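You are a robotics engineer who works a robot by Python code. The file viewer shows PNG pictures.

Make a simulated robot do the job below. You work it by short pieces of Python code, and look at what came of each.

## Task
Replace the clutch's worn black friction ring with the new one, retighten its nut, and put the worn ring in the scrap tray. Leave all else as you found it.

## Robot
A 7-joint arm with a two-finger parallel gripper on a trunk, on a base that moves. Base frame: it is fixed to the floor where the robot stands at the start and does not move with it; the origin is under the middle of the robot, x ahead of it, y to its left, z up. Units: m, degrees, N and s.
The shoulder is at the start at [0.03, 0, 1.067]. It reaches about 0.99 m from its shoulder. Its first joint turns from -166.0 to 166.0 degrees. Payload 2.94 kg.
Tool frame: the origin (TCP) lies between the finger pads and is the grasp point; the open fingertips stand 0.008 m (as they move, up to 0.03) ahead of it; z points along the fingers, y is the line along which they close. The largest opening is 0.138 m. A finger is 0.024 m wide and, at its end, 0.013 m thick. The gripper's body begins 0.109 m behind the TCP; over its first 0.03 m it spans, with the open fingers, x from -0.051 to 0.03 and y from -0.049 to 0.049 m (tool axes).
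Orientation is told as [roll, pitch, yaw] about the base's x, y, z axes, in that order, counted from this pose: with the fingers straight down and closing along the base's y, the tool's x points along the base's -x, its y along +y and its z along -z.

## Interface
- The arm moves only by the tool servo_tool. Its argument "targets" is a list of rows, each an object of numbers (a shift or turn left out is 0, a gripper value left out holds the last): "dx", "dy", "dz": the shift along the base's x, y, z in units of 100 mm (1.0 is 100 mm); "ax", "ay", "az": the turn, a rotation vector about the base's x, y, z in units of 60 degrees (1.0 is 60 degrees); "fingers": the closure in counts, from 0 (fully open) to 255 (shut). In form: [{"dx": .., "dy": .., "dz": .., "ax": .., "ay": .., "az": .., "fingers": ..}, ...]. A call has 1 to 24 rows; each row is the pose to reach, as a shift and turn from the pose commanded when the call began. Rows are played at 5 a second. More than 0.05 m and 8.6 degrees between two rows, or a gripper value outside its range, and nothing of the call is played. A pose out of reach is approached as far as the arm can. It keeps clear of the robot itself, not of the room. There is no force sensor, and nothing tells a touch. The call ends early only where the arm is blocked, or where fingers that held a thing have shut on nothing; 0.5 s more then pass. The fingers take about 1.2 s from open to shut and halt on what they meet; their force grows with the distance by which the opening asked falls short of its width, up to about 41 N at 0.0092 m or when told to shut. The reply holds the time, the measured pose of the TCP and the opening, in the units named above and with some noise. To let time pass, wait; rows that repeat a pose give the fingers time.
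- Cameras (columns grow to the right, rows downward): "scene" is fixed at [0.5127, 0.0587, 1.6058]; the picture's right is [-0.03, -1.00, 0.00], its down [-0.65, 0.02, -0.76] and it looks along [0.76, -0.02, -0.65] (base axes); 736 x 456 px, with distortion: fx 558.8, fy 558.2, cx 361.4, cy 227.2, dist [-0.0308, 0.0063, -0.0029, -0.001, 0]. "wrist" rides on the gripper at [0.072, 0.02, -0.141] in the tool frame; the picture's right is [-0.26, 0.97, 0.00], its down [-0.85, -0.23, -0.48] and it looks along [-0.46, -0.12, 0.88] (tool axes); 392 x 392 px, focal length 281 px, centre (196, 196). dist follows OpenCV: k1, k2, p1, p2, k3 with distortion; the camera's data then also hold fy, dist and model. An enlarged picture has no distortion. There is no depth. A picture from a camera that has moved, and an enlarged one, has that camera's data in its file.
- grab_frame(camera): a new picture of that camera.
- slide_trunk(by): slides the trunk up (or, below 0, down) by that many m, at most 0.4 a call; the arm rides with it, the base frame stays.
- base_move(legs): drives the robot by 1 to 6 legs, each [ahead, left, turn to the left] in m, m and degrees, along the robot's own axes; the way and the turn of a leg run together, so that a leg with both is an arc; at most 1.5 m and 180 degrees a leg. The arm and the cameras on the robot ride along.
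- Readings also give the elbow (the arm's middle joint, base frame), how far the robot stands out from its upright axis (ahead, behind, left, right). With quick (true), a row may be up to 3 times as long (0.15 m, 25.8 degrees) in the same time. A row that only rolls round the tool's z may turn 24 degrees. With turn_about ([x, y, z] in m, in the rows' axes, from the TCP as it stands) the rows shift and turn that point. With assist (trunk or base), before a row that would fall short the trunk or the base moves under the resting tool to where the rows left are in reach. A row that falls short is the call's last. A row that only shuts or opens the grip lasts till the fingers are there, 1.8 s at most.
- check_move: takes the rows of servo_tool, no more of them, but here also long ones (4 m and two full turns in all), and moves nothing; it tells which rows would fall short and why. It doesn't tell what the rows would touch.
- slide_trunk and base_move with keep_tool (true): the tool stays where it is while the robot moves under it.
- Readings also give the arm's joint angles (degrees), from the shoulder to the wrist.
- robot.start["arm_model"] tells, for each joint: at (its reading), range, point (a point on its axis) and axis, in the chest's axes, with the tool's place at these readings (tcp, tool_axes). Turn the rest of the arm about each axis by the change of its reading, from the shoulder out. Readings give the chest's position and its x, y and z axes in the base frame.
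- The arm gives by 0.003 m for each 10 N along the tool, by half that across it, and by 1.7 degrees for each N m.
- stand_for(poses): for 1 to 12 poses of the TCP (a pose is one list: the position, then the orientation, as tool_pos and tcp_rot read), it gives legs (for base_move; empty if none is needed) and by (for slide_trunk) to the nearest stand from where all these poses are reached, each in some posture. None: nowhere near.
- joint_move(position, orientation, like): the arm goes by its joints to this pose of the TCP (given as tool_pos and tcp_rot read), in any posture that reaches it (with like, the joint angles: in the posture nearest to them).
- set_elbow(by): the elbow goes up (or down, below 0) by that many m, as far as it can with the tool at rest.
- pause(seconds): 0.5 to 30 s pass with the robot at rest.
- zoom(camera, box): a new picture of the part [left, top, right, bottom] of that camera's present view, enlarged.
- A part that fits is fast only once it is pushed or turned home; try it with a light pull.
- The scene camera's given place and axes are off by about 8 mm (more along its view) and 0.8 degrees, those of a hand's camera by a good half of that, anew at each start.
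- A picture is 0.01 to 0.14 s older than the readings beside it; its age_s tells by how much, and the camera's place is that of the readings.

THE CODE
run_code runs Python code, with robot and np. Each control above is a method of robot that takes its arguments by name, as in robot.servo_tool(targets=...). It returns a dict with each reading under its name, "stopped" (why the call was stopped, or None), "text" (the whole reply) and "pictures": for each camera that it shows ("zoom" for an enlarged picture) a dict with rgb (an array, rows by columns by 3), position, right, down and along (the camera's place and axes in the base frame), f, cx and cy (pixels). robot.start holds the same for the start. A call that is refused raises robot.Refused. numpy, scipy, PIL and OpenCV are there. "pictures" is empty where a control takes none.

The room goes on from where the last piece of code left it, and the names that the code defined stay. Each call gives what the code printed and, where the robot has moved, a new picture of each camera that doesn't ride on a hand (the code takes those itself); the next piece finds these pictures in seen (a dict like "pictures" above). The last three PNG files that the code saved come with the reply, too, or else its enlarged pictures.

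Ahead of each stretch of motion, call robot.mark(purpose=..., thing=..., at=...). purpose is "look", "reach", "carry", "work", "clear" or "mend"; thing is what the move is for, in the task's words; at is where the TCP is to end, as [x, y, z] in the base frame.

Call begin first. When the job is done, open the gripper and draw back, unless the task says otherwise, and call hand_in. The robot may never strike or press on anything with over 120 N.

Request:
begin()

```text
The code runs in /workdir/runs/start0.
clock: 0.0
tool_pos: [0.4227, -0.088, 1.1084]
tcp_rot: [0.0, 0.0, 0.1]
grip_width: 0.1379
joint angles: [18.0, 3.2, 5.5, 99.6, -0.3, 77.2, -12.5]
elbow: [0.0853, -0.015, 1.4255]
trunk travel left (down, up): [-0.287, 0.167]
robot x, y, heading: [-0.001, -0.001, -0.1]
stands out: [0.474, 0.283, 0.283, 0.283]
chest position: [-0.0002, -0.0001, 1.0669]
chest axes: [[1.0, 0.0, 0.0], [0.0, 1.0, 0.0], [0.0, 0.0, 1.0]]
at 0 s; pictures: scene
```

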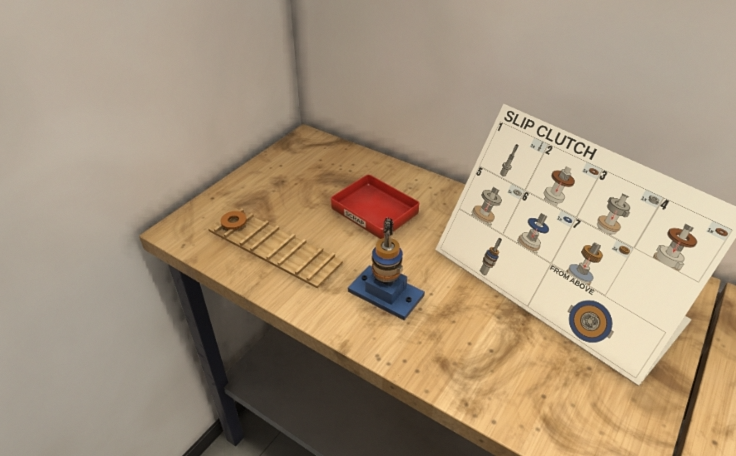

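```python
from PIL import Image
import json
print(robot.start.keys())
print(robot.start['arm_model'])
def sv(p,n):
    Image.fromarray(p['rgb'].astype(np.uint8)).save(n)
def Z(cam,box,n):
    r=robot.zoom(camera=cam,box=box); p=r['pictures']['zoom']; sv(p,n); return p
z1=Z('scene',[430,90,736,390],'a.png')
z2=Z('scene',[335,205,445,325],'b.png')
z3=Z('scene',[195,180,355,300],'c.png')
print({k:v for k,v in z2.items() if k!='rgb'}, z2['rgb'].shape)
```

```text
dict_keys(['stopped', 'text', 'clock', 'tool_pos', 'tcp_rot', 'grip_width', 'joint angles', 'elbow', 'trunk travel left (down, up)', 'robot x, y, heading', 'stands out', 'chest position', 'chest axes', 'pictures', 'arm_model'])
{'at': [18.03, 3.21, 5.5, 99.55, -0.33, 77.24, -12.46], 'range': [[-164.0, 164.0], [-84.0, 118.0], [-147.0, 147.0], [2.0, 147.0], [-164.0, 164.0], [-115.0, 115.0], [-172.0, 172.0]], 'point': [[0.03, 0.0, -0.14], [0.03, 0.0, 0.0], [0.0358, -0.0019, 0.1078], [0.0825, -0.0137, 0.3575], [0.1965, -0.0391, 0.3662], [0.4232, -0.0892, 0.3136], [0.4232, -0.0892, 0.2436]], 'axis': [[0.0, 0.0, -1.0], [0.3095, 0.9509, 0.0], [0.0533, -0.0174, 0.9984], [0.2171, 0.9761, 0.0054], [0.9523, -0.2106, -0.2207], [0.2159, 0.9764, -0.0002], [0.0001, -0.0002, -1.0]], 'slides': [False, False, False, False, False, False, False], 'tcp': [0.4232, -0.0893, 0.0416], 'tool_axes': [[-1.0, 0.0001, -0.0001], [0.0001, 1.0, -0.0002], [0.0001, -0.0002, -1.0]]}
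{'position': array([0.5127, 0.0587, 1.6058]), 'right': array([-0.0253, -0.9997,  0.    ]), 'down': array([-0.6525,  0.0165, -0.7576]), 'along': array([ 0.7574, -0.0192, -0.6527]), 'f': 2107.5, 'cx': 259.6, 'cy': 83.6, 'age_s': 0.042} (454, 736, 3)
at 0 s; pictures: a.png, b.png, c.png
```

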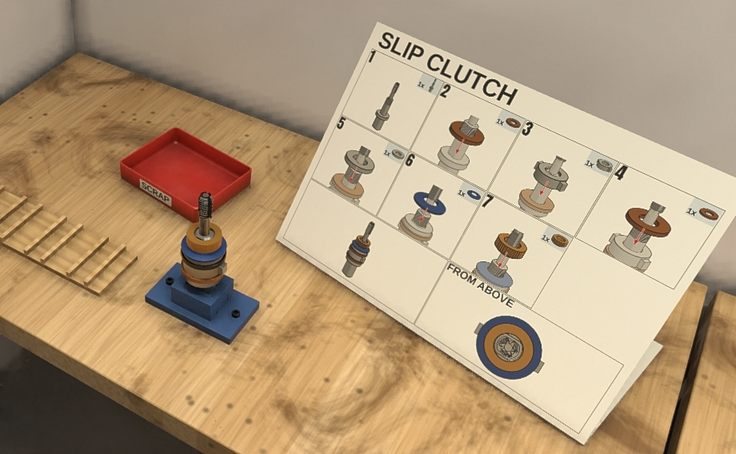

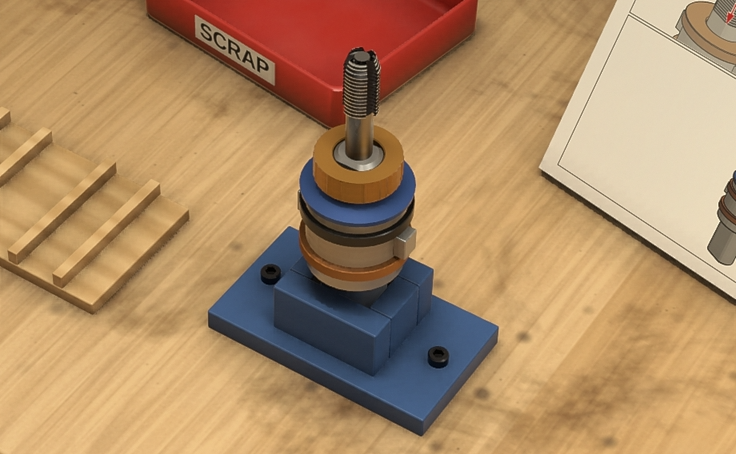

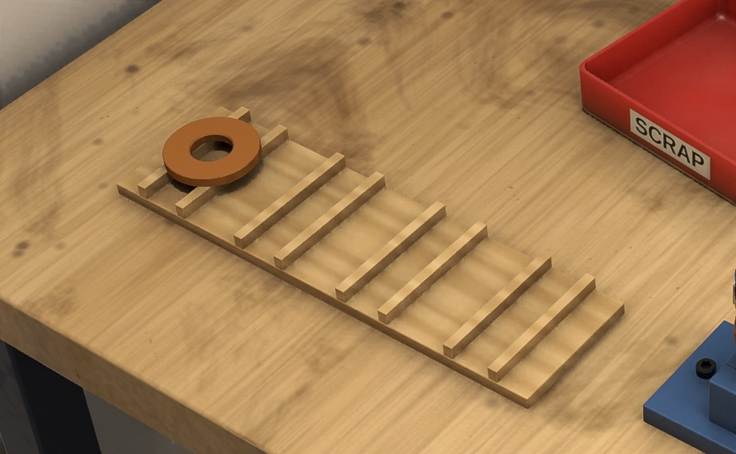

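```python
z1=Z('scene',[470,125,640,230],'a.png')
z2=Z('scene',[450,180,630,295],'b.png')
z3=Z('scene',[560,190,736,350],'c.png')
```

```text
at 0 s; pictures: a.png, b.png, c.png
```

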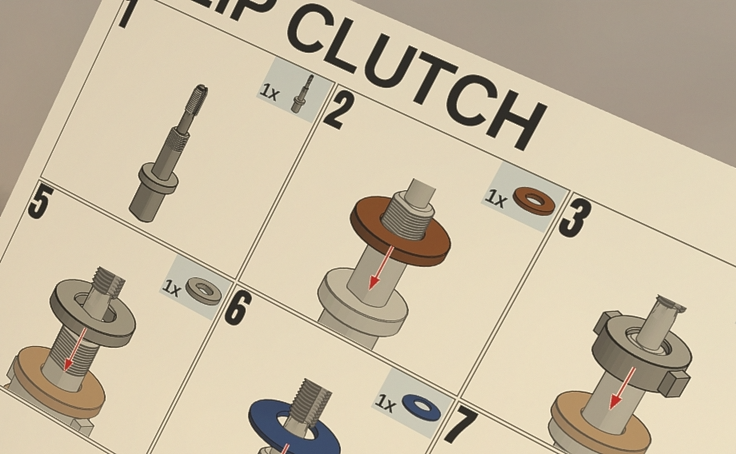

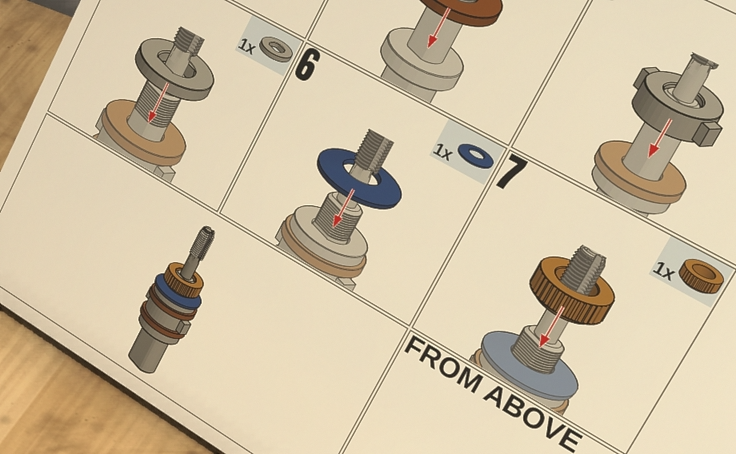

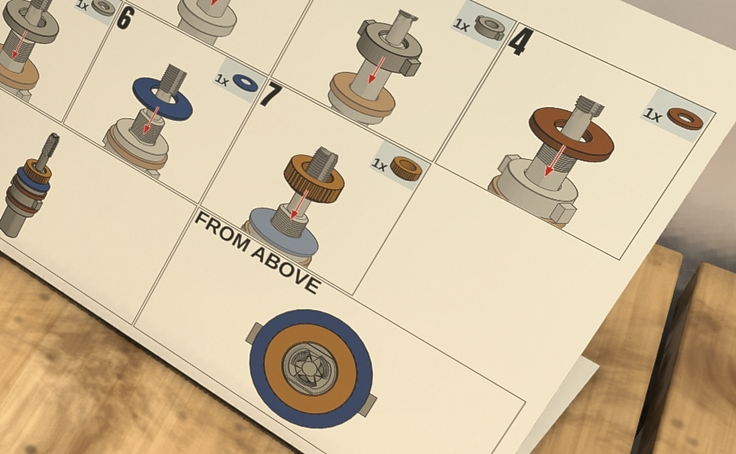

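```python
zc=Z('scene',[350,214,425,290],'a.png')
im=Image.fromarray(zc['rgb']).crop((220,0,520,454)).resize((900,1362),Image.LANCZOS); im.save('a.png')
print({k:v for k,v in zc.items() if k!='rgb'})
r=robot.grab_frame(camera='wrist'); sv(r['pictures']['wrist'],'b.png'); print(r['text'])
print({k:v for k,v in r['pictures']['wrist'].items() if k!='rgb'})
```

```text
{'position': array([0.5127, 0.0587, 1.6058]), 'right': array([-0.0253, -0.9997,  0.    ]), 'down': array([-0.6525,  0.0165, -0.7576]), 'along': array([ 0.7574, -0.0192, -0.6527]), 'f': 3331.9, 'cx': 212.1, 'cy': 78.5, 'age_s': 0.042}
taken
{'position': array([ 0.352 , -0.0684,  1.249 ]), 'right': array([2.616e-01, 9.652e-01, 1.000e-04]), 'down': array([ 0.8482, -0.2299,  0.4771]), 'along': array([ 0.4606, -0.1247, -0.8788]), 'f': 281.3, 'cx': 196.0, 'cy': 196.0, 'age_s': 0.025}
at 0 s; pictures: a.png, b.png
```

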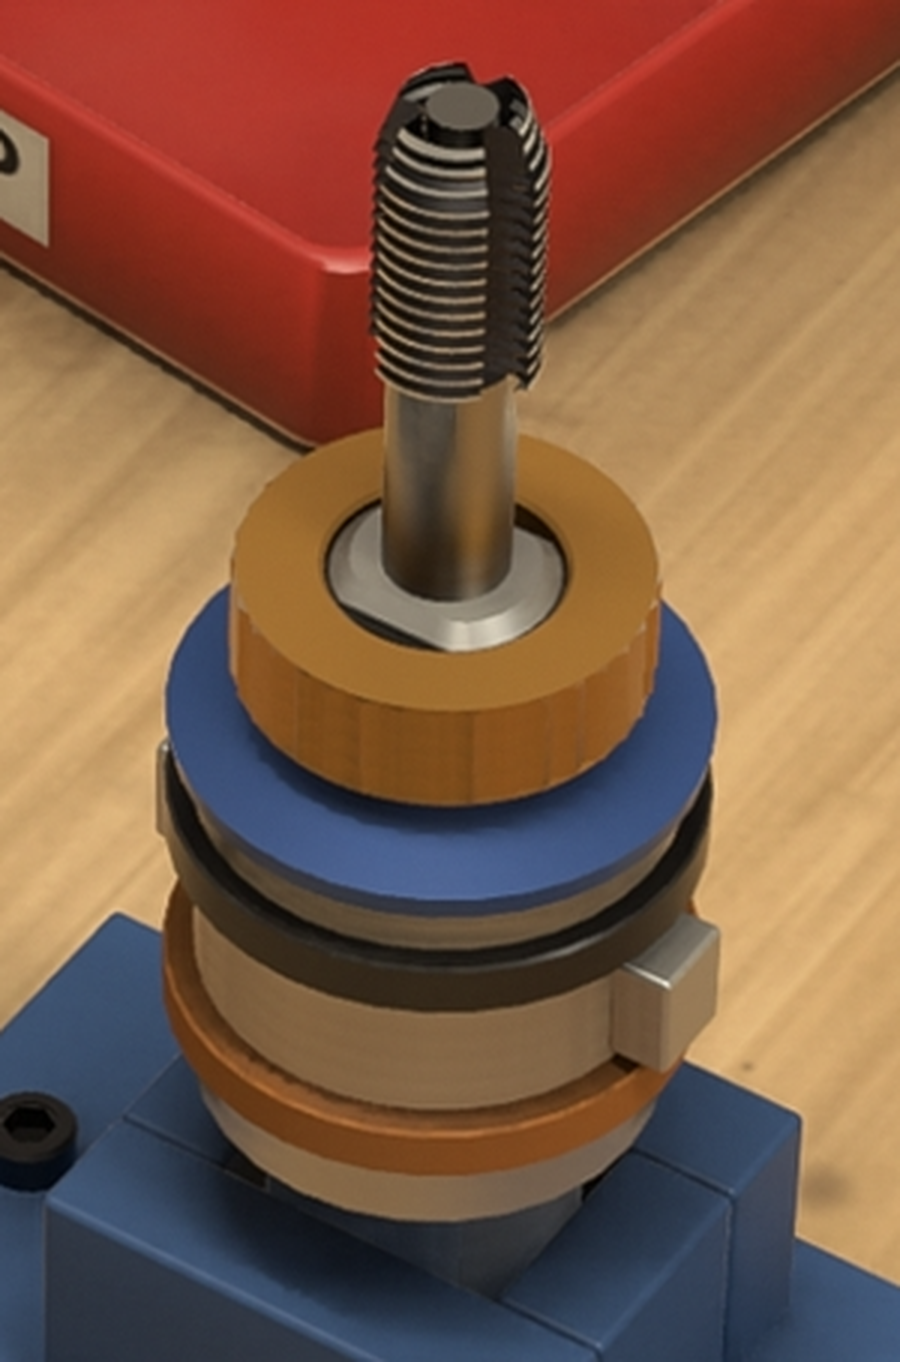

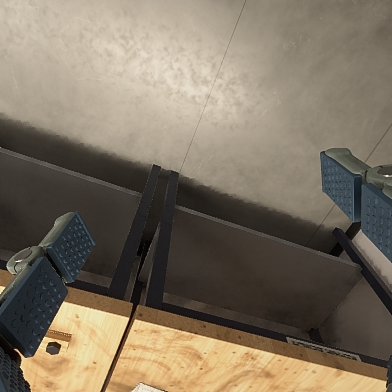

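```python
z1=Z('scene',[465,180,535,230],'a.png')
z2=Z('scene',[555,295,625,345],'b.png')
w0=r['pictures']['wrist']
z3=Z('wrist',[0,200,392,392],'c.png')
Image.fromarray(z3['rgb']).rotate(180).resize((1176,1176),Image.LANCZOS).save('c.png')
print(z3['rgb'].shape,{k:v for k,v in z3.items() if k!='rgb'})
```

```text
(392, 392, 3) {'position': array([ 0.352 , -0.0684,  1.249 ]), 'right': array([2.616e-01, 9.652e-01, 1.000e-04]), 'down': array([ 0.8482, -0.2299,  0.4771]), 'along': array([ 0.4606, -0.1247, -0.8788]), 'f': 281.3, 'cx': 196.0, 'cy': 196.0, 'age_s': 0.025}
at 0 s; pictures: a.png, b.png, c.png
```

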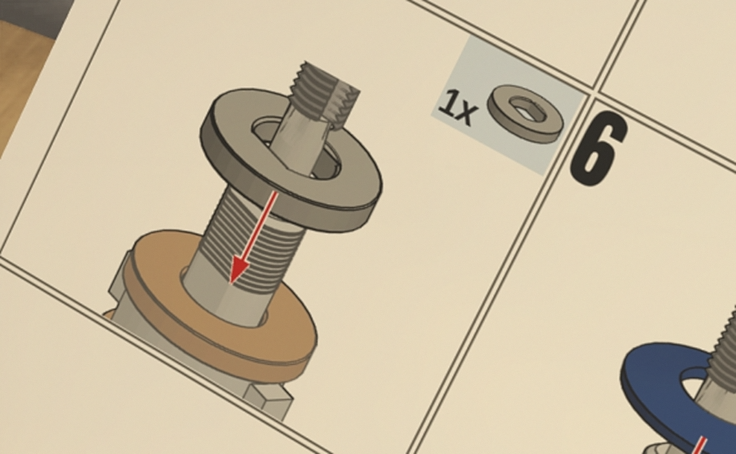

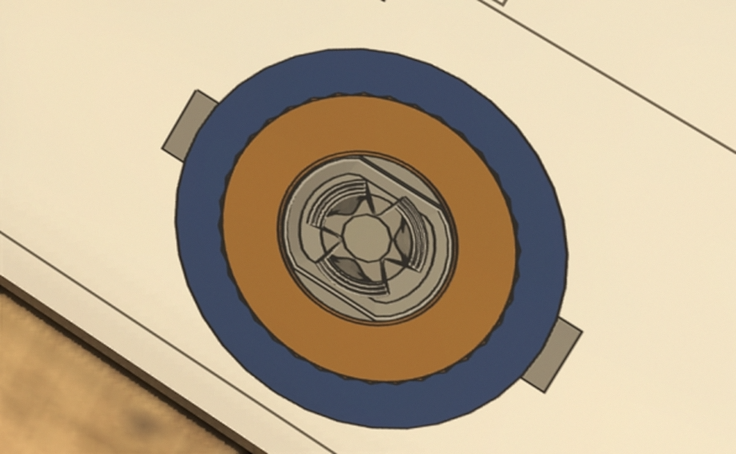

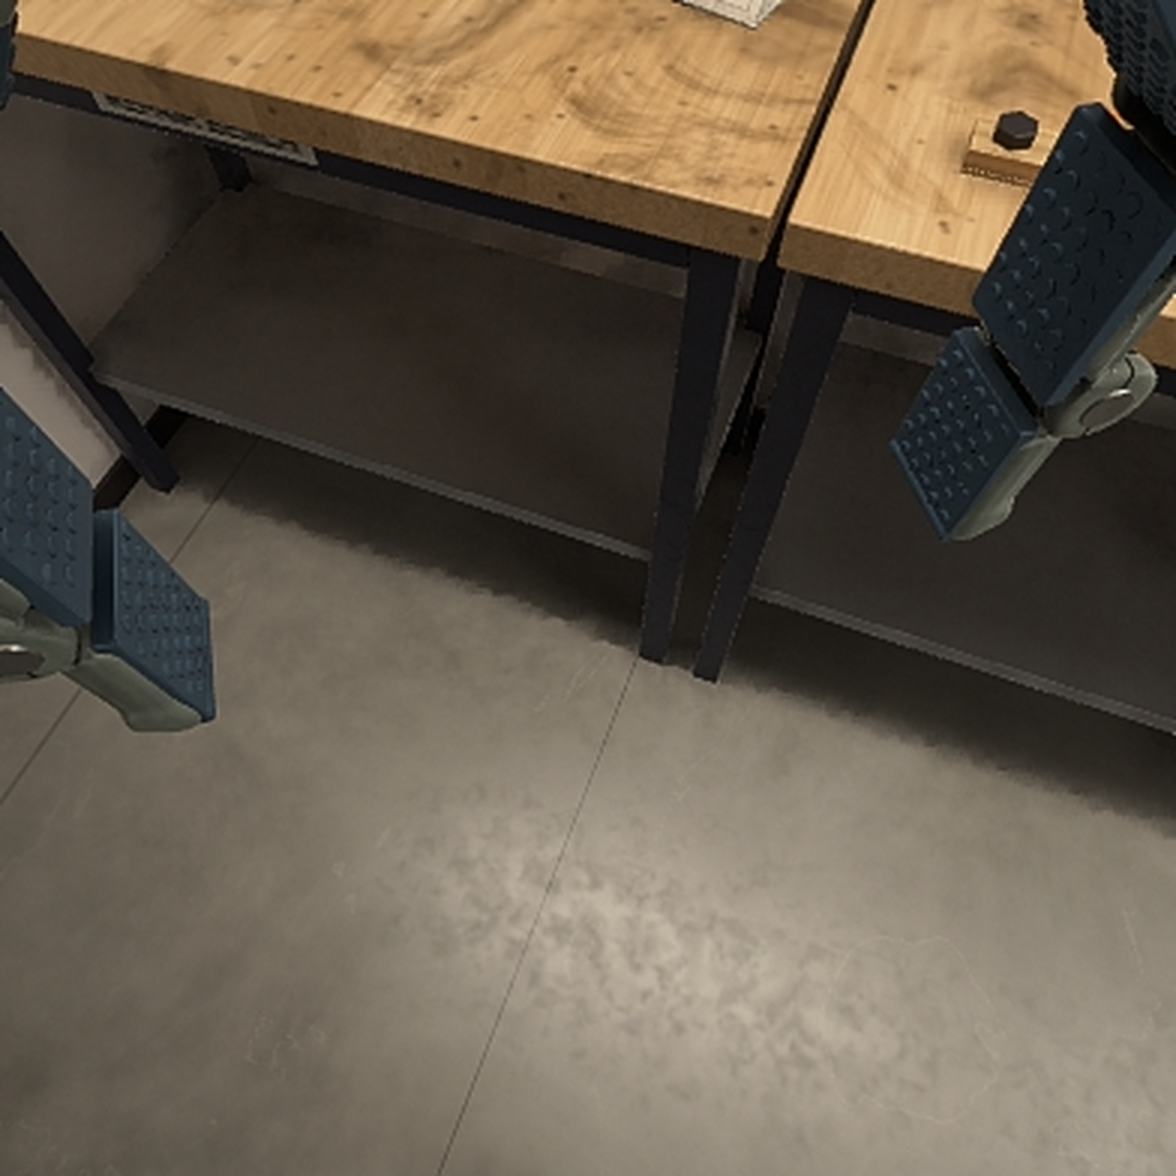

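```python
import cv2
from scipy.spatial.transform import Rotation as Rot
np.set_printoptions(precision=4,suppress=True)
S0=robot.start['pictures']['scene']
print({k:v for k,v in S0.items() if k!='rgb'})
def ray(p,u,v):
    if 'dist' in p:
        K=np.array([[p['f'],0,p['cx']],[0,p.get('fy',p['f']),p['cy']],[0,0,1]])
        x,y=cv2.undistortPoints(np.array([[[u,v]]],float),K,np.array(p['dist'],float))[0,0]
    else:
        x=(u-p['cx'])/p['f']; y=(v-p['cy'])/p['f']
    d=np.array(p['along'])+x*np.array(p['right'])+y*np.array(p['down'])
    return np.array(p['position'],float),d/np.linalg.norm(d)
def onz(p,u,v,z):
    o,d=ray(p,u,v); return o+d*(z-o[2])/d[2]
def tri(rs):
    A=np.zeros((3,3));b=np.zeros(3)
    for o,d in rs:
        M=np.eye(3)-np.outer(d,d);A+=M;b+=M@o
    X=np.linalg.solve(A,b)
    return X,[np.linalg.norm(np.cross(X-o,d)) for o,d in rs]
def proj(p,X):
    X=np.atleast_2d(X)-np.array(p['position'])
    c=np.stack([X@np.array(p['right']),X@np.array(p['down']),X@np.array(p['along'])],1)
    if 'dist' in p:
        K=np.array([[p['f'],0,p['cx']],[0,p.get('fy',p['f']),p['cy']],[0,0,1]])
        return cv2.projectPoints(c,np.zeros(3),np.zeros(3),K,np.array(p['dist'],float))[0][:,0]
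    return np.stack([p['cx']+p['f']*c[:,0]/c[:,2],p['cy']+p['f']*c[:,1]/c[:,2]],1)
print(tri([ray(S0,640,383),ray(w0,140.3,383)]))
for q in [(652,660),(707,680),(170,488)]:
    print('foot',onz(w0,392-q[0]/3,392-q[1]/3,0))
z3=Z('wrist',[280,305,370,392],'c.png')
Image.fromarray(z3['rgb']).rotate(180).resize((784,784),Image.LANCZOS).save('c.png')
```

```text
{'position': array([0.5127, 0.0587, 1.6058]), 'right': array([-0.0253, -0.9997,  0.    ]), 'down': array([-0.6525,  0.0165, -0.7576]), 'along': array([ 0.7574, -0.0192, -0.6527]), 'f': 558.8, 'cx': 361.4, 'cy': 227.2, 'fy': 558.2, 'dist': array([-0.0308,  0.0063, -0.0029, -0.001 ,  0.    ]), 'model': 'radial', 'age_s': 0.042}
(array([ 0.9745, -0.3691,  0.8898]), [np.float64(0.0008087682899554115), np.float64(0.0008087682899557216)])
foot [ 0.8524 -0.3106  0.    ]
foot [ 0.7965 -0.3847  0.    ]
foot [1.4012 0.427  0.    ]
at 0 s; pictures: c.png
```

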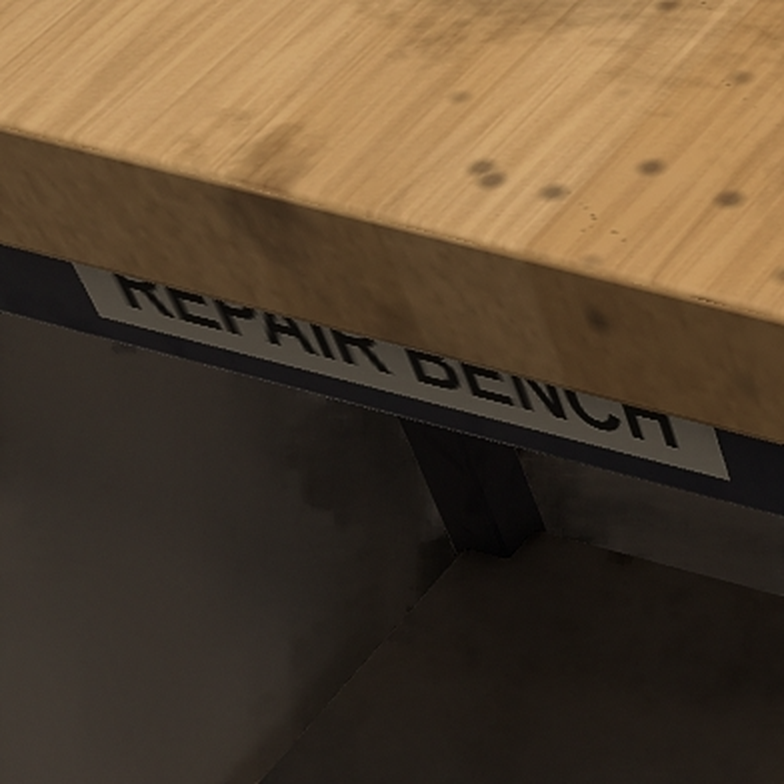

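```python
H=0.885
pts={'bench FL':(140,236),'bench BL':(303,124),'front edge':(500,455),'back R':(722,279),'gap':(676,455),
'base L':(348,287),'base F':(404,317),'base R':(425,292),'ring':(233,219),'rack L':(209,230),'rack F':(318,287),'rack R':(343,262),
'tray L':(332,205),'tray F':(381,237),'tray R':(418,212),'sheet L':(436,250),'sheet R':(640,383)}
for k,v in pts.items(): print(k,onz(S0,*v,H))
for q in [(20,35),(772,218),(790,225),(985,270)]:
    print('w edge',onz(w0,392-q[0]/3,392-q[1]/3,H))
a=onz(S0,140,236,H);b=onz(S0,500,455,H);print(np.degrees(np.arctan2(*(a-b)[[1,0]])))
```

```text
bench FL [1.333 0.469 0.885]
bench BL [1.7507 0.1743 0.885 ]
front edge [ 0.8723 -0.1377  0.885 ]
back R [ 1.1873 -0.6099  0.885 ]
gap [ 0.8632 -0.3772  0.885 ]
base L [1.1884 0.0651 0.885 ]
base F [ 1.1175 -0.0278  0.885 ]
base R [ 1.1729 -0.069   0.885 ]
ring [1.3807 0.2951 0.885 ]
rack L [1.3479 0.3374 0.885 ]
rack F [1.1897 0.1179 0.885 ]
rack R [1.2516 0.0739 0.885 ]
tray L [1.4212 0.0966 0.885 ]
tray F [1.319  0.0003 0.885 ]
tray R [ 1.3937 -0.0792  0.885 ]
sheet L [ 1.2794 -0.1017  0.885 ]
sheet R [ 0.9776 -0.3729  0.885 ]
w edge [1.1188 0.1723 0.885 ]
w edge [ 0.7735 -0.3054  0.885 ]
w edge [ 0.7642 -0.3141  0.885 ]
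w edge [ 0.6942 -0.4149  0.885 ]
52.7928611033928
at 0 s; pictures: none, as the robot has not moved
```

```python
HD=-36.7
U=np.array([np.cos(np.radians(HD)),np.sin(np.radians(HD)),0]);V=np.array([-U[1],U[0],0]);EZ=np.array([0,0,1.])
def uv(p): return np.array([np.dot(p,U),np.dot(p,V),p[2]])
def xy(u,v,z): return u*U+v*V+z*EZ
for q in [(200,455),(222,432),(237,447)]: print(uv(onz(S0,*q,0)))
print('w',uv(onz(w0,392-110/3,392-500/3,0)))
for k,v in pts.items(): print(k,uv(onz(S0,*v,H)))
poses=[list(xy(0.947,0.704,1.0))+[0,0,HD],list(xy(0.925,1.05,0.92))+[0,0,HD],list(xy(1.11,0.845,0.92))+[0,0,HD],list(xy(1.11,0.845,1.08))+[0,0,HD]]
print(robot.stand_for(poses=[[float(x) for x in p] for p in poses]))
```

```text
[0.7597 1.2179 0.    ]
[0.8516 1.2188 0.    ]
[0.843  1.1457 0.    ]
w [0.807  1.2641 0.    ]
bench FL [0.7884 1.1727 0.885 ]
bench BL [1.2995 1.186  0.885 ]
front edge [0.7817 0.411  0.885 ]
back R [1.3165 0.2206 0.885 ]
gap [0.9175 0.2134 0.885 ]
base L [0.9139 0.7624 0.885 ]
base F [0.9126 0.6456 0.885 ]
base R [0.9817 0.6456 0.885 ]
ring [0.9306 1.0618 0.885 ]
rack L [0.8791 1.0761 0.885 ]
rack F [0.8834 0.8055 0.885 ]
rack R [0.9593 0.8072 0.885 ]
tray L [1.0817 0.9268 0.885 ]
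tray F [1.0574 0.7885 0.885 ]
tray R [1.1648 0.7694 0.885 ]
sheet L [1.0866 0.6831 0.885 ]
sheet R [1.0067 0.2853 0.885 ]
{'stopped': None, 'text': 'legs: [[0.9, 0.3, 0.0]]\nby: 0.1', 'legs': [[0.9, 0.3, 0.0]], 'by': 0.1, 'pictures': {}}
at 0 s; pictures: scene
```

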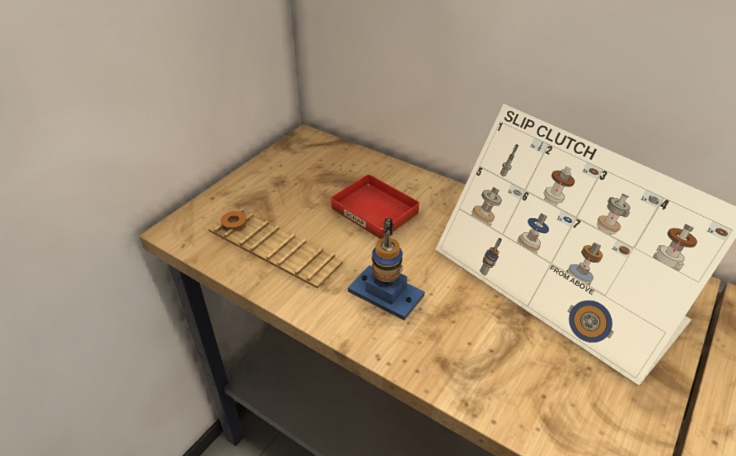

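```python
ref_clutch=zc
ref_rack=Z('scene',[195,180,355,300],'/tmp/r.png')
ref_rackL=Z('scene',[200,200,300,270],'/tmp/r.png')
ref_rackR=Z('scene',[250,220,350,295],'/tmp/r.png')
ref_base=Z('scene',[340,250,430,322],'/tmp/r.png')
ref_tray=Z('scene',[325,168,425,242],'/tmp/r.png')
goal=xy(0.45,0.80,0)[:2]
th=np.radians(HD)
c,s=np.cos(-th/2),np.sin(-th/2)
leg=np.array([[c,-s],[s,c]])@goal/(np.sin(th/2)/(th/2))
print(goal,leg)
robot.mark(purpose='reach',thing='clutch nut',at=[float(x) for x in xy(0.873,0.712,1.108)])
R=robot.base_move(legs=[[float(leg[0]),float(leg[1]),HD]])
print(R['text'])
r=robot.grab_frame(camera='wrist'); w1=r['pictures']['wrist']
Image.fromarray(w1['rgb']).rotate(180).resize((784,784),Image.LANCZOS).save('a.png')
```

```text
[0.8389 0.3725] [0.6907 0.6283]
clock: 6.0
tool_pos: [1.1374, 0.0173, 1.1097]
tcp_rot: [0.0, -0.1, -39.2]
grip_width: 0.1379
joint angles: [18.0, 3.2, 5.5, 99.5, -0.3, 77.3, -12.4]
elbow: [0.9185, 0.2922, 1.4237]
trunk travel left (down, up): [-0.287, 0.167]
robot x, y, heading: [0.8647, 0.3534, -39.2]
stands out: [0.474, 0.283, 0.283, 0.283]
chest position: [0.8642, 0.3527, 1.0676]
chest axes: [[0.7753, -0.6315, 0.0003], [0.6315, 0.7753, 0.0002], [-0.0003, 0.0, 1.0]]
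at 6 s; pictures: scene, r.png, a.png
```

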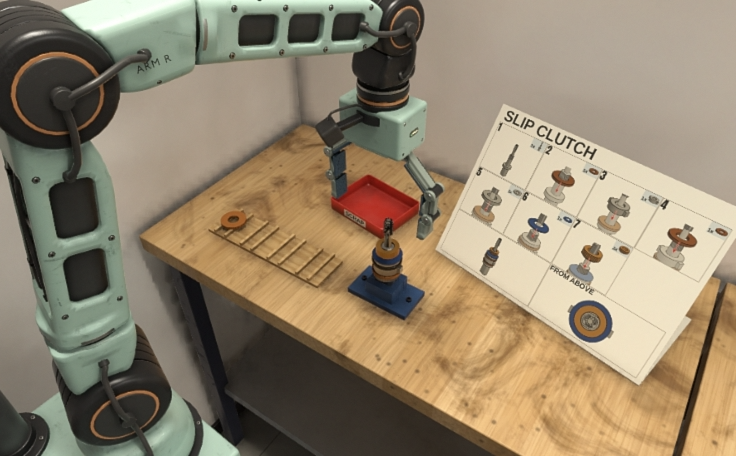

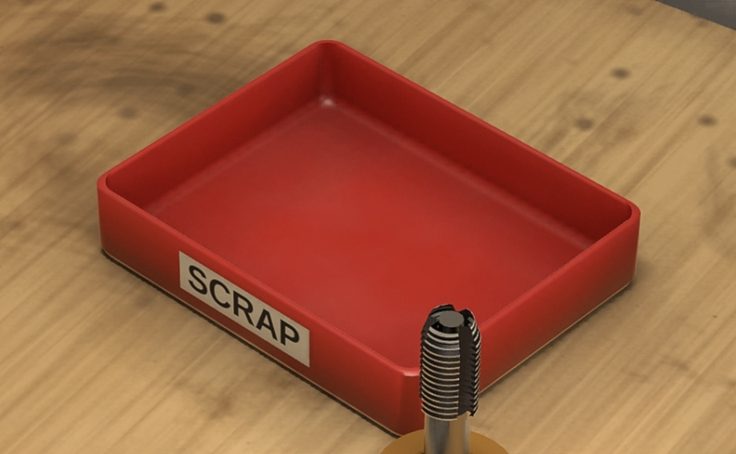

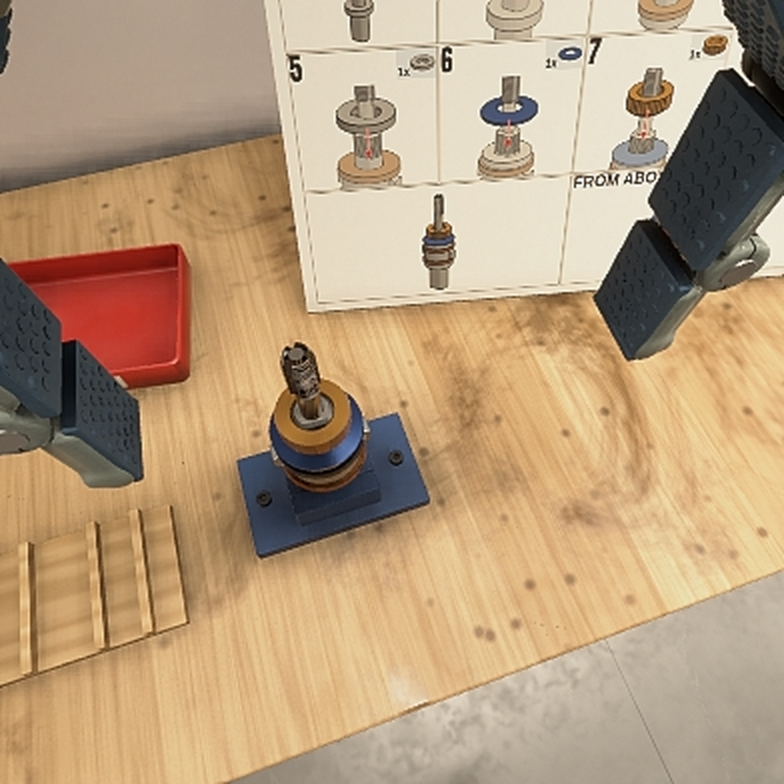

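```python
print(r.keys())
def ZW(box,n=None,k=3):
    p=robot.zoom(camera='wrist',box=[float(b) for b in box])['pictures']['zoom']
    if n: Image.fromarray(p['rgb']).rotate(180).resize((392*k,392*k),Image.BICUBIC).save(n)
    return p
def boxr(cx,cy,h): # centre in 2x rotated picture
    u,v=392-cx/2,392-cy/2
    u=min(max(u,h),392-h);v=min(max(v,h),392-h)
    return [u-h,v-h,u+h,v+h]
w1c=ZW(boxr(318,420,45),'a.png')
w1b=ZW(boxr(290,480,85),'b.png')
print({k:v for k,v in w1c.items() if k!='rgb'})
print({k:v for k,v in w1b.items() if k!='rgb'})
print({k:v for k,v in w1.items() if k!='rgb'})
s1g=Z('scene',[310,130,450,250],'c.png')
```

```text
dict_keys(['stopped', 'text', 'taken', 'pictures'])
{'position': array([1.0954, 0.0789, 1.2495]), 'right': array([ 0.8128,  0.5826, -0.0003]), 'down': array([ 0.5125, -0.7147,  0.4759]), 'along': array([ 0.2769, -0.387 , -0.8795]), 'f': 1225.0, 'cx': 34.8, 'cy': 257.0, 'age_s': 0.053}
{'position': array([1.0954, 0.0789, 1.2495]), 'right': array([ 0.8128,  0.5826, -0.0003]), 'down': array([ 0.5125, -0.7147,  0.4759]), 'along': array([ 0.2769, -0.387 , -0.8795]), 'f': 648.5, 'cx': 78.4, 'cy': 297.5, 'age_s': 0.053}
{'position': array([1.0954, 0.0789, 1.2495]), 'right': array([ 0.8128,  0.5826, -0.0003]), 'down': array([ 0.5125, -0.7147,  0.4759]), 'along': array([ 0.2769, -0.387 , -0.8795]), 'f': 281.3, 'cx': 196.0, 'cy': 196.0, 'age_s': 0.053}
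at 6 s; pictures: a.png, b.png, c.png
```

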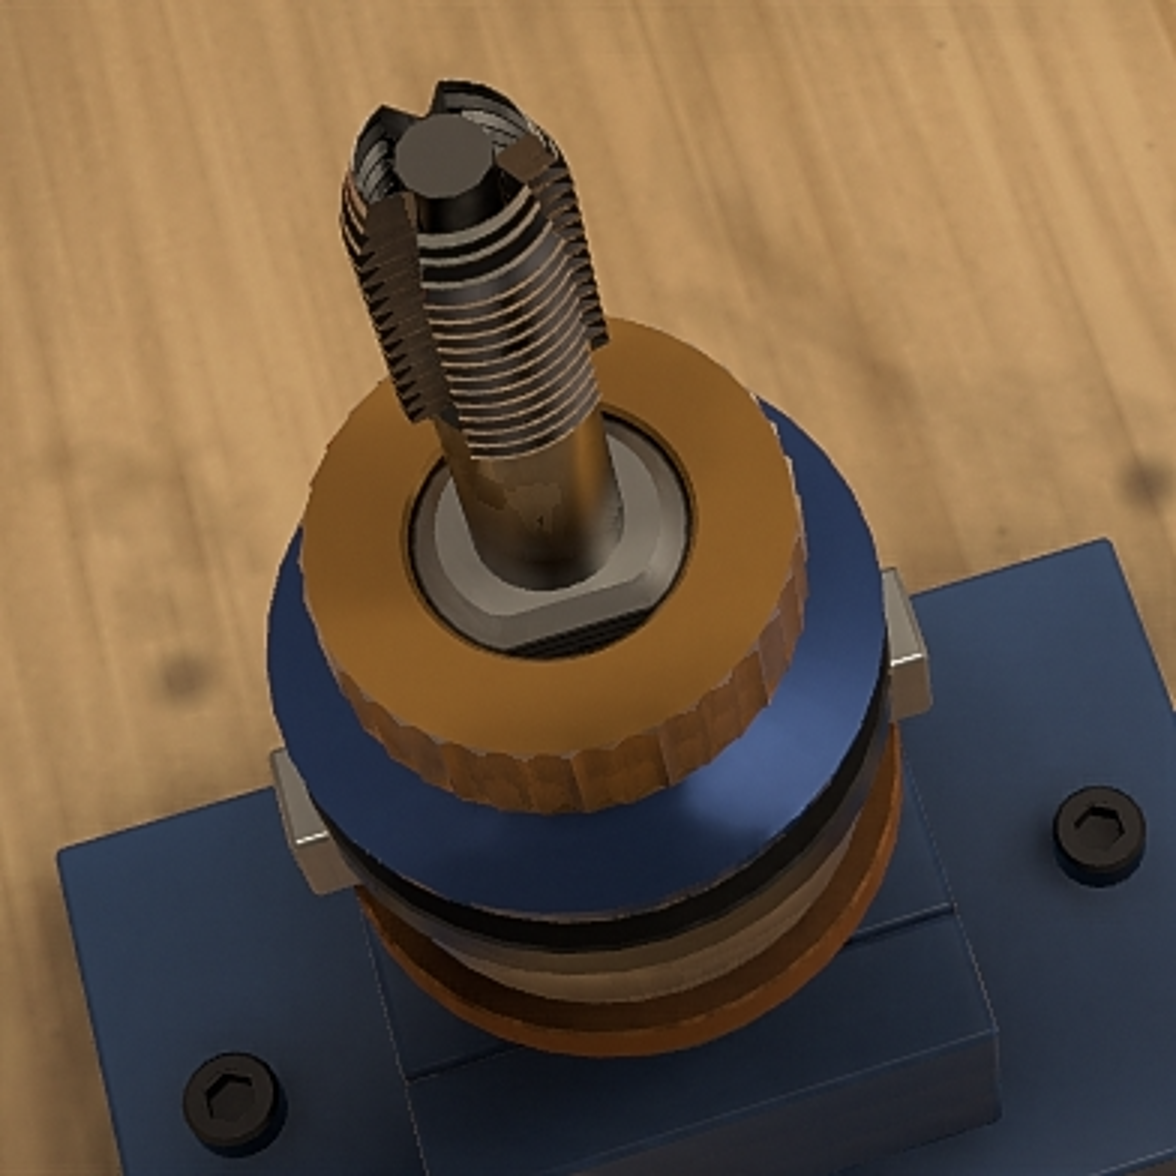

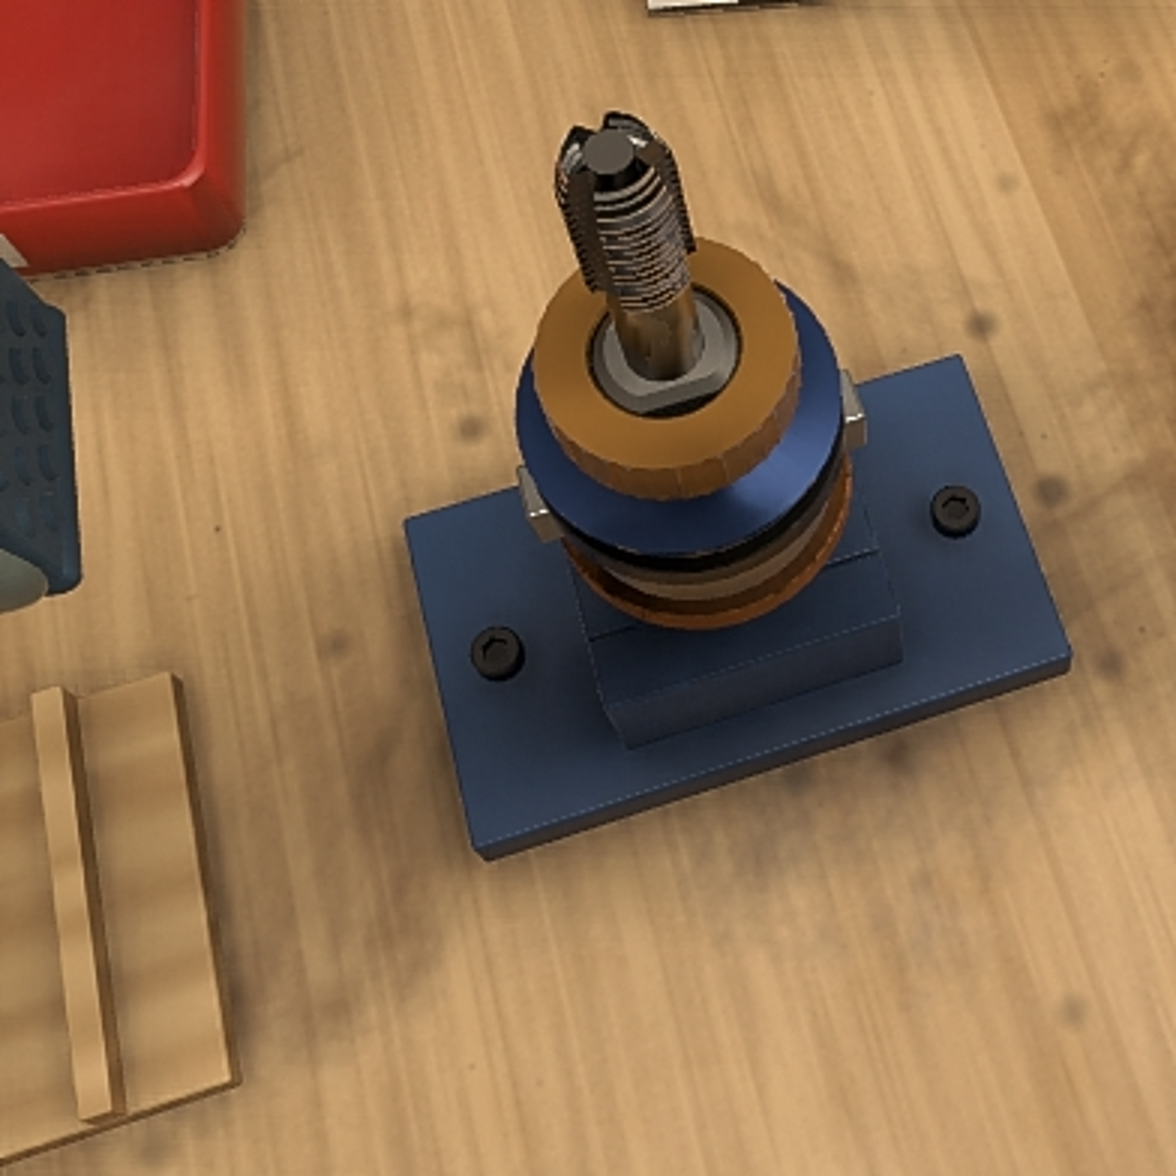

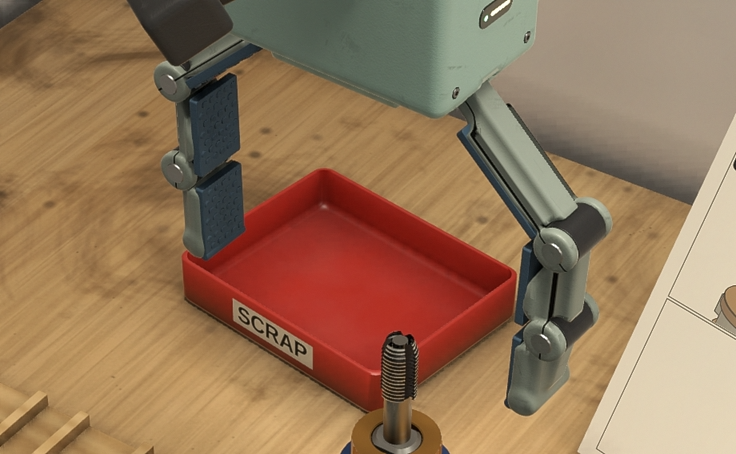

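```python
def wr(X,Y,k=3): return (392-X/k,392-Y/k)
def sc(X,Y): return (220+X/3,Y/3)
T=tri([ray(ref_clutch,*sc(463,107)),ray(w1c,*wr(444,156))]);print('tap top',T,uv(T[0]))
N=tri([ray(ref_clutch,*sc(446,568)),ray(w1c,*wr(550,532))]);print('nut top',N,uv(N[0]))
sv(ref_base,'a.png')
Image.fromarray(ref_base['rgb']).resize((1472,908),Image.BICUBIC).save('a.png')
Image.fromarray(ref_rackR['rgb']).resize((1472,908),Image.BICUBIC).save('b.png')
Image.fromarray(ref_rackL['rgb']).resize((1472,908),Image.BICUBIC).save('c.png')
```

```text
tap top (array([ 1.2148, -0.0075,  1.0193]), [np.float64(0.004887699026919872), np.float64(0.00488769902691994)]) [0.9785 0.7199 1.0193]
nut top (array([ 1.2144, -0.0073,  0.9608]), [np.float64(0.0039034624586773018), np.float64(0.0039034624586774007)]) [0.978  0.7199 0.9608]
at 6 s; pictures: a.png, b.png, c.png
```

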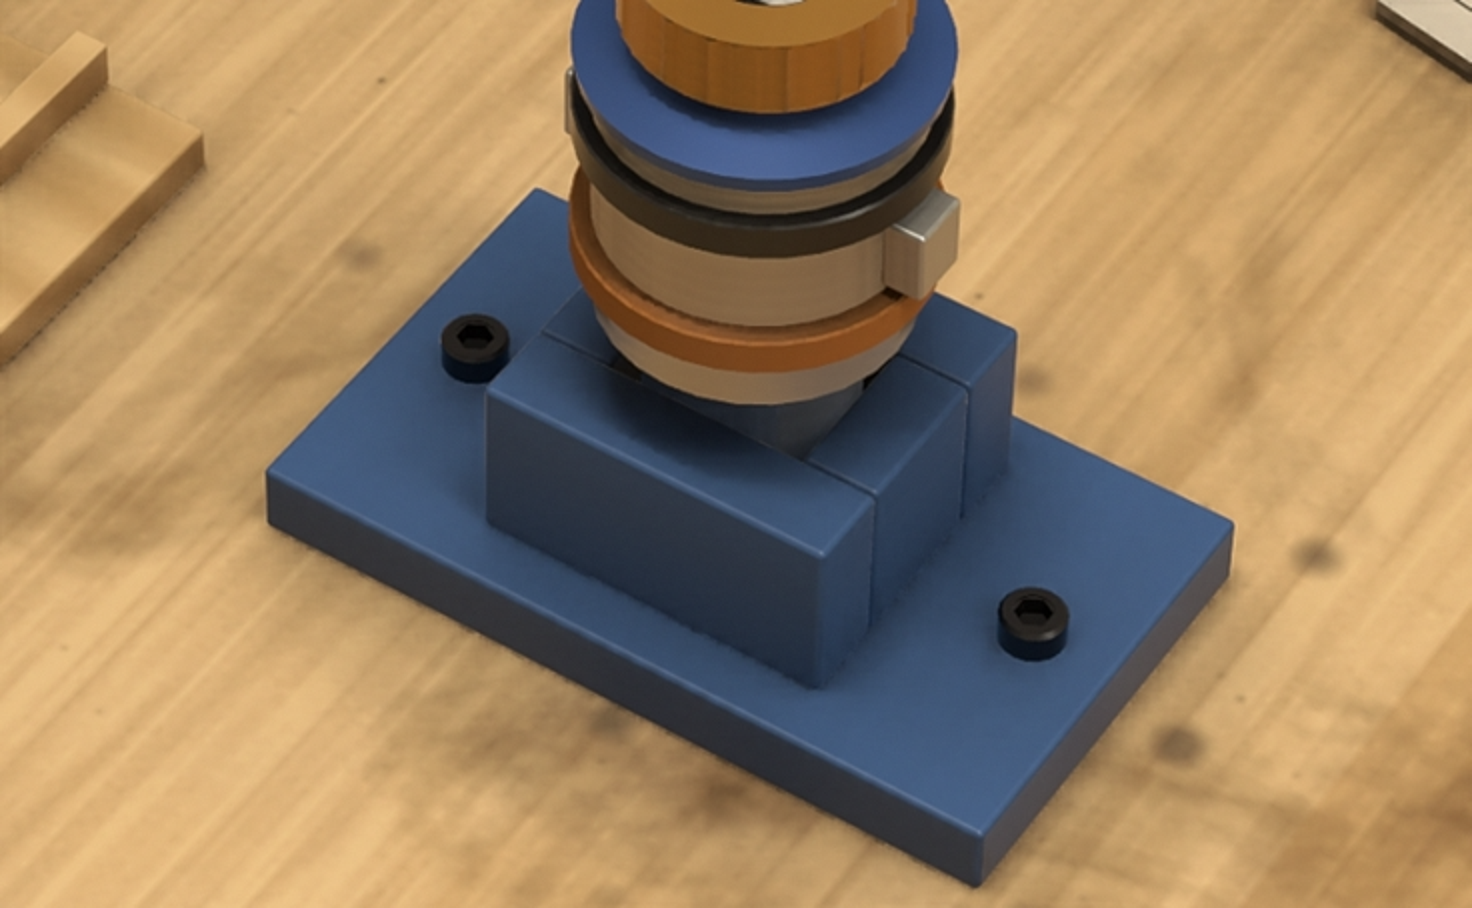

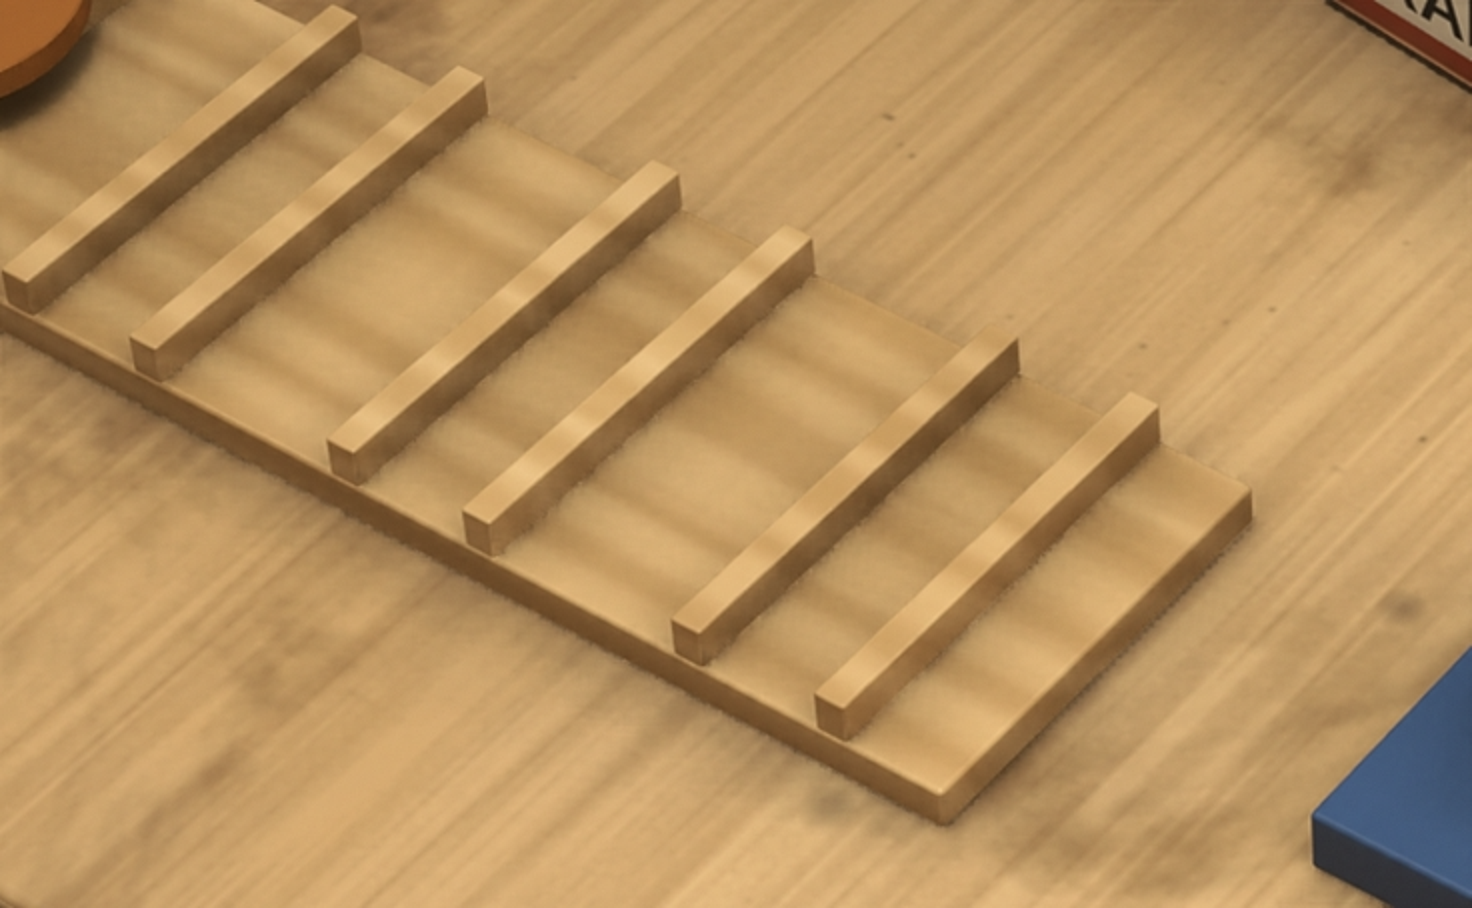

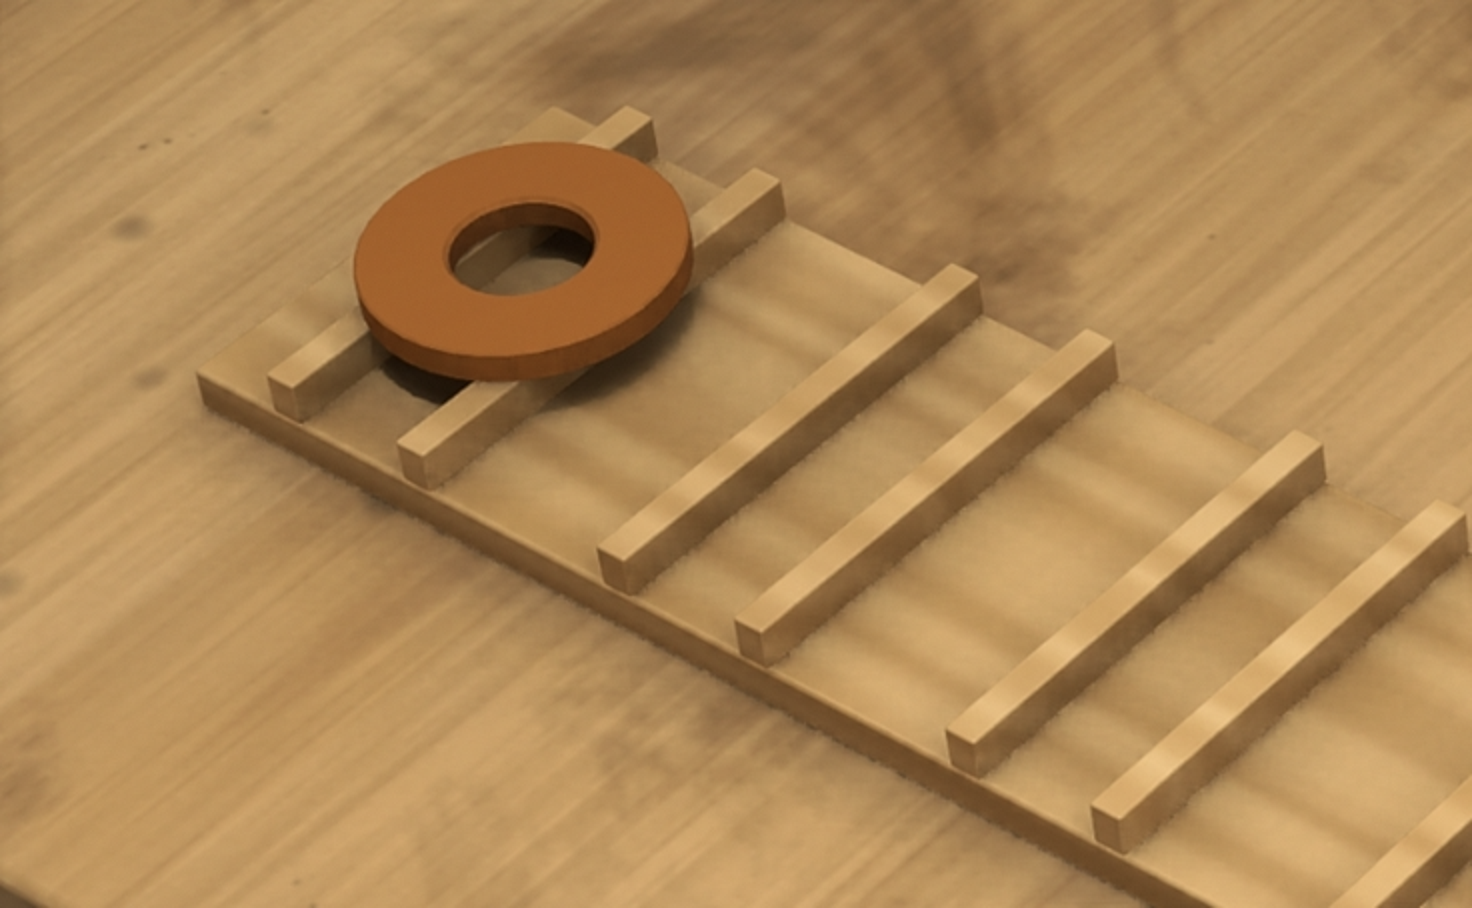

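```python
CMD={'p':np.array(R['tool_pos'],float),'yaw':R['tcp_rot'][2],'f':0.0}
LOG=[]
def rows_from(ps):
    return [dict(dx=float((p[0]-CMD['p'][0])*10),dy=float((p[1]-CMD['p'][1])*10),dz=float((p[2]-CMD['p'][2])*10),az=float((y-CMD['yaw'])/60),fingers=float(f)) for p,y,f in ps]
def play(ps,show=True,**kw):
    global R
    R=robot.servo_tool(targets=rows_from(ps),**kw)
    CMD.update(p=np.array(ps[-1][0],float),yaw=ps[-1][1],f=ps[-1][2])
    LOG.append((dict(CMD),{k:v for k,v in R.items() if k!='pictures'}))
    if show or R['stopped']: print('t',R['clock'],'stopped',R['stopped'],'pos',R['tool_pos'],'err mm',np.round((np.array(R['tool_pos'])-CMD['p'])*1000,1),'rot',R['tcp_rot'],'cmdyaw',round(CMD['yaw'],1),'w',R['grip_width'],'j',R['joint angles'])
    return R
def seg(a,b,n,ease=False):
    out=[]
    for i in range(1,n+1):
        t=i/n
        if ease: t=t-0.6*np.sin(2*np.pi*t)/(2*np.pi)
        out.append((np.array(a[0])*(1-t)+np.array(b[0])*t,a[1]*(1-t)+b[1]*t,a[2]*(1-t)+b[2]*t))
    return out
def cur(): return (CMD['p'].copy(),CMD['yaw'],CMD['f'])
AX=np.array([1.2146,-0.0074,0])
ps=seg(cur(),(AX+1.075*EZ,-39.2-95,90),12)
print(robot.check_move(targets=rows_from(ps+[(AX+1.02*EZ,-39.2-175,130)]))['text'])
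robot.mark(purpose='reach',thing='clutch nut',at=[1.2146,-0.0074,0.975])
play(ps)
print(R['pictures'].keys())
w2=robot.grab_frame(camera='wrist')['pictures']['wrist']
Image.fromarray(w2['rgb']).rotate(180).resize((784,784),Image.LANCZOS).save('a.png')
def ZP(X,h,n=None,k=3,w=None):
    if w is None: w=robot.grab_frame(camera='wrist')['pictures']['wrist']
    u,v=proj(w,X)[0]
    u=min(max(u,h),392-h);v=min(max(v,h),392-h)
    return ZW([u-h,v-h,u+h,v+h],n,k)
w2c=ZP(AX+0.975*EZ,60,'b.png'); w2b=ZP(AX+0.90*EZ,90,'c.png')
```

```text
every row is in reach
t 8.9 stopped None pos [1.2142, -0.0076, 1.0737] err mm [-0.4 -0.2 -1.3] rot [-0.2, 0.0, -134.2] cmdyaw -134.2 w 0.0892 j [6.9, 15.0, -0.5, 90.4, 0.0, 74.7, 87.6]
dict_keys([])
at 9 s; pictures: scene, a.png, b.png, c.png
```

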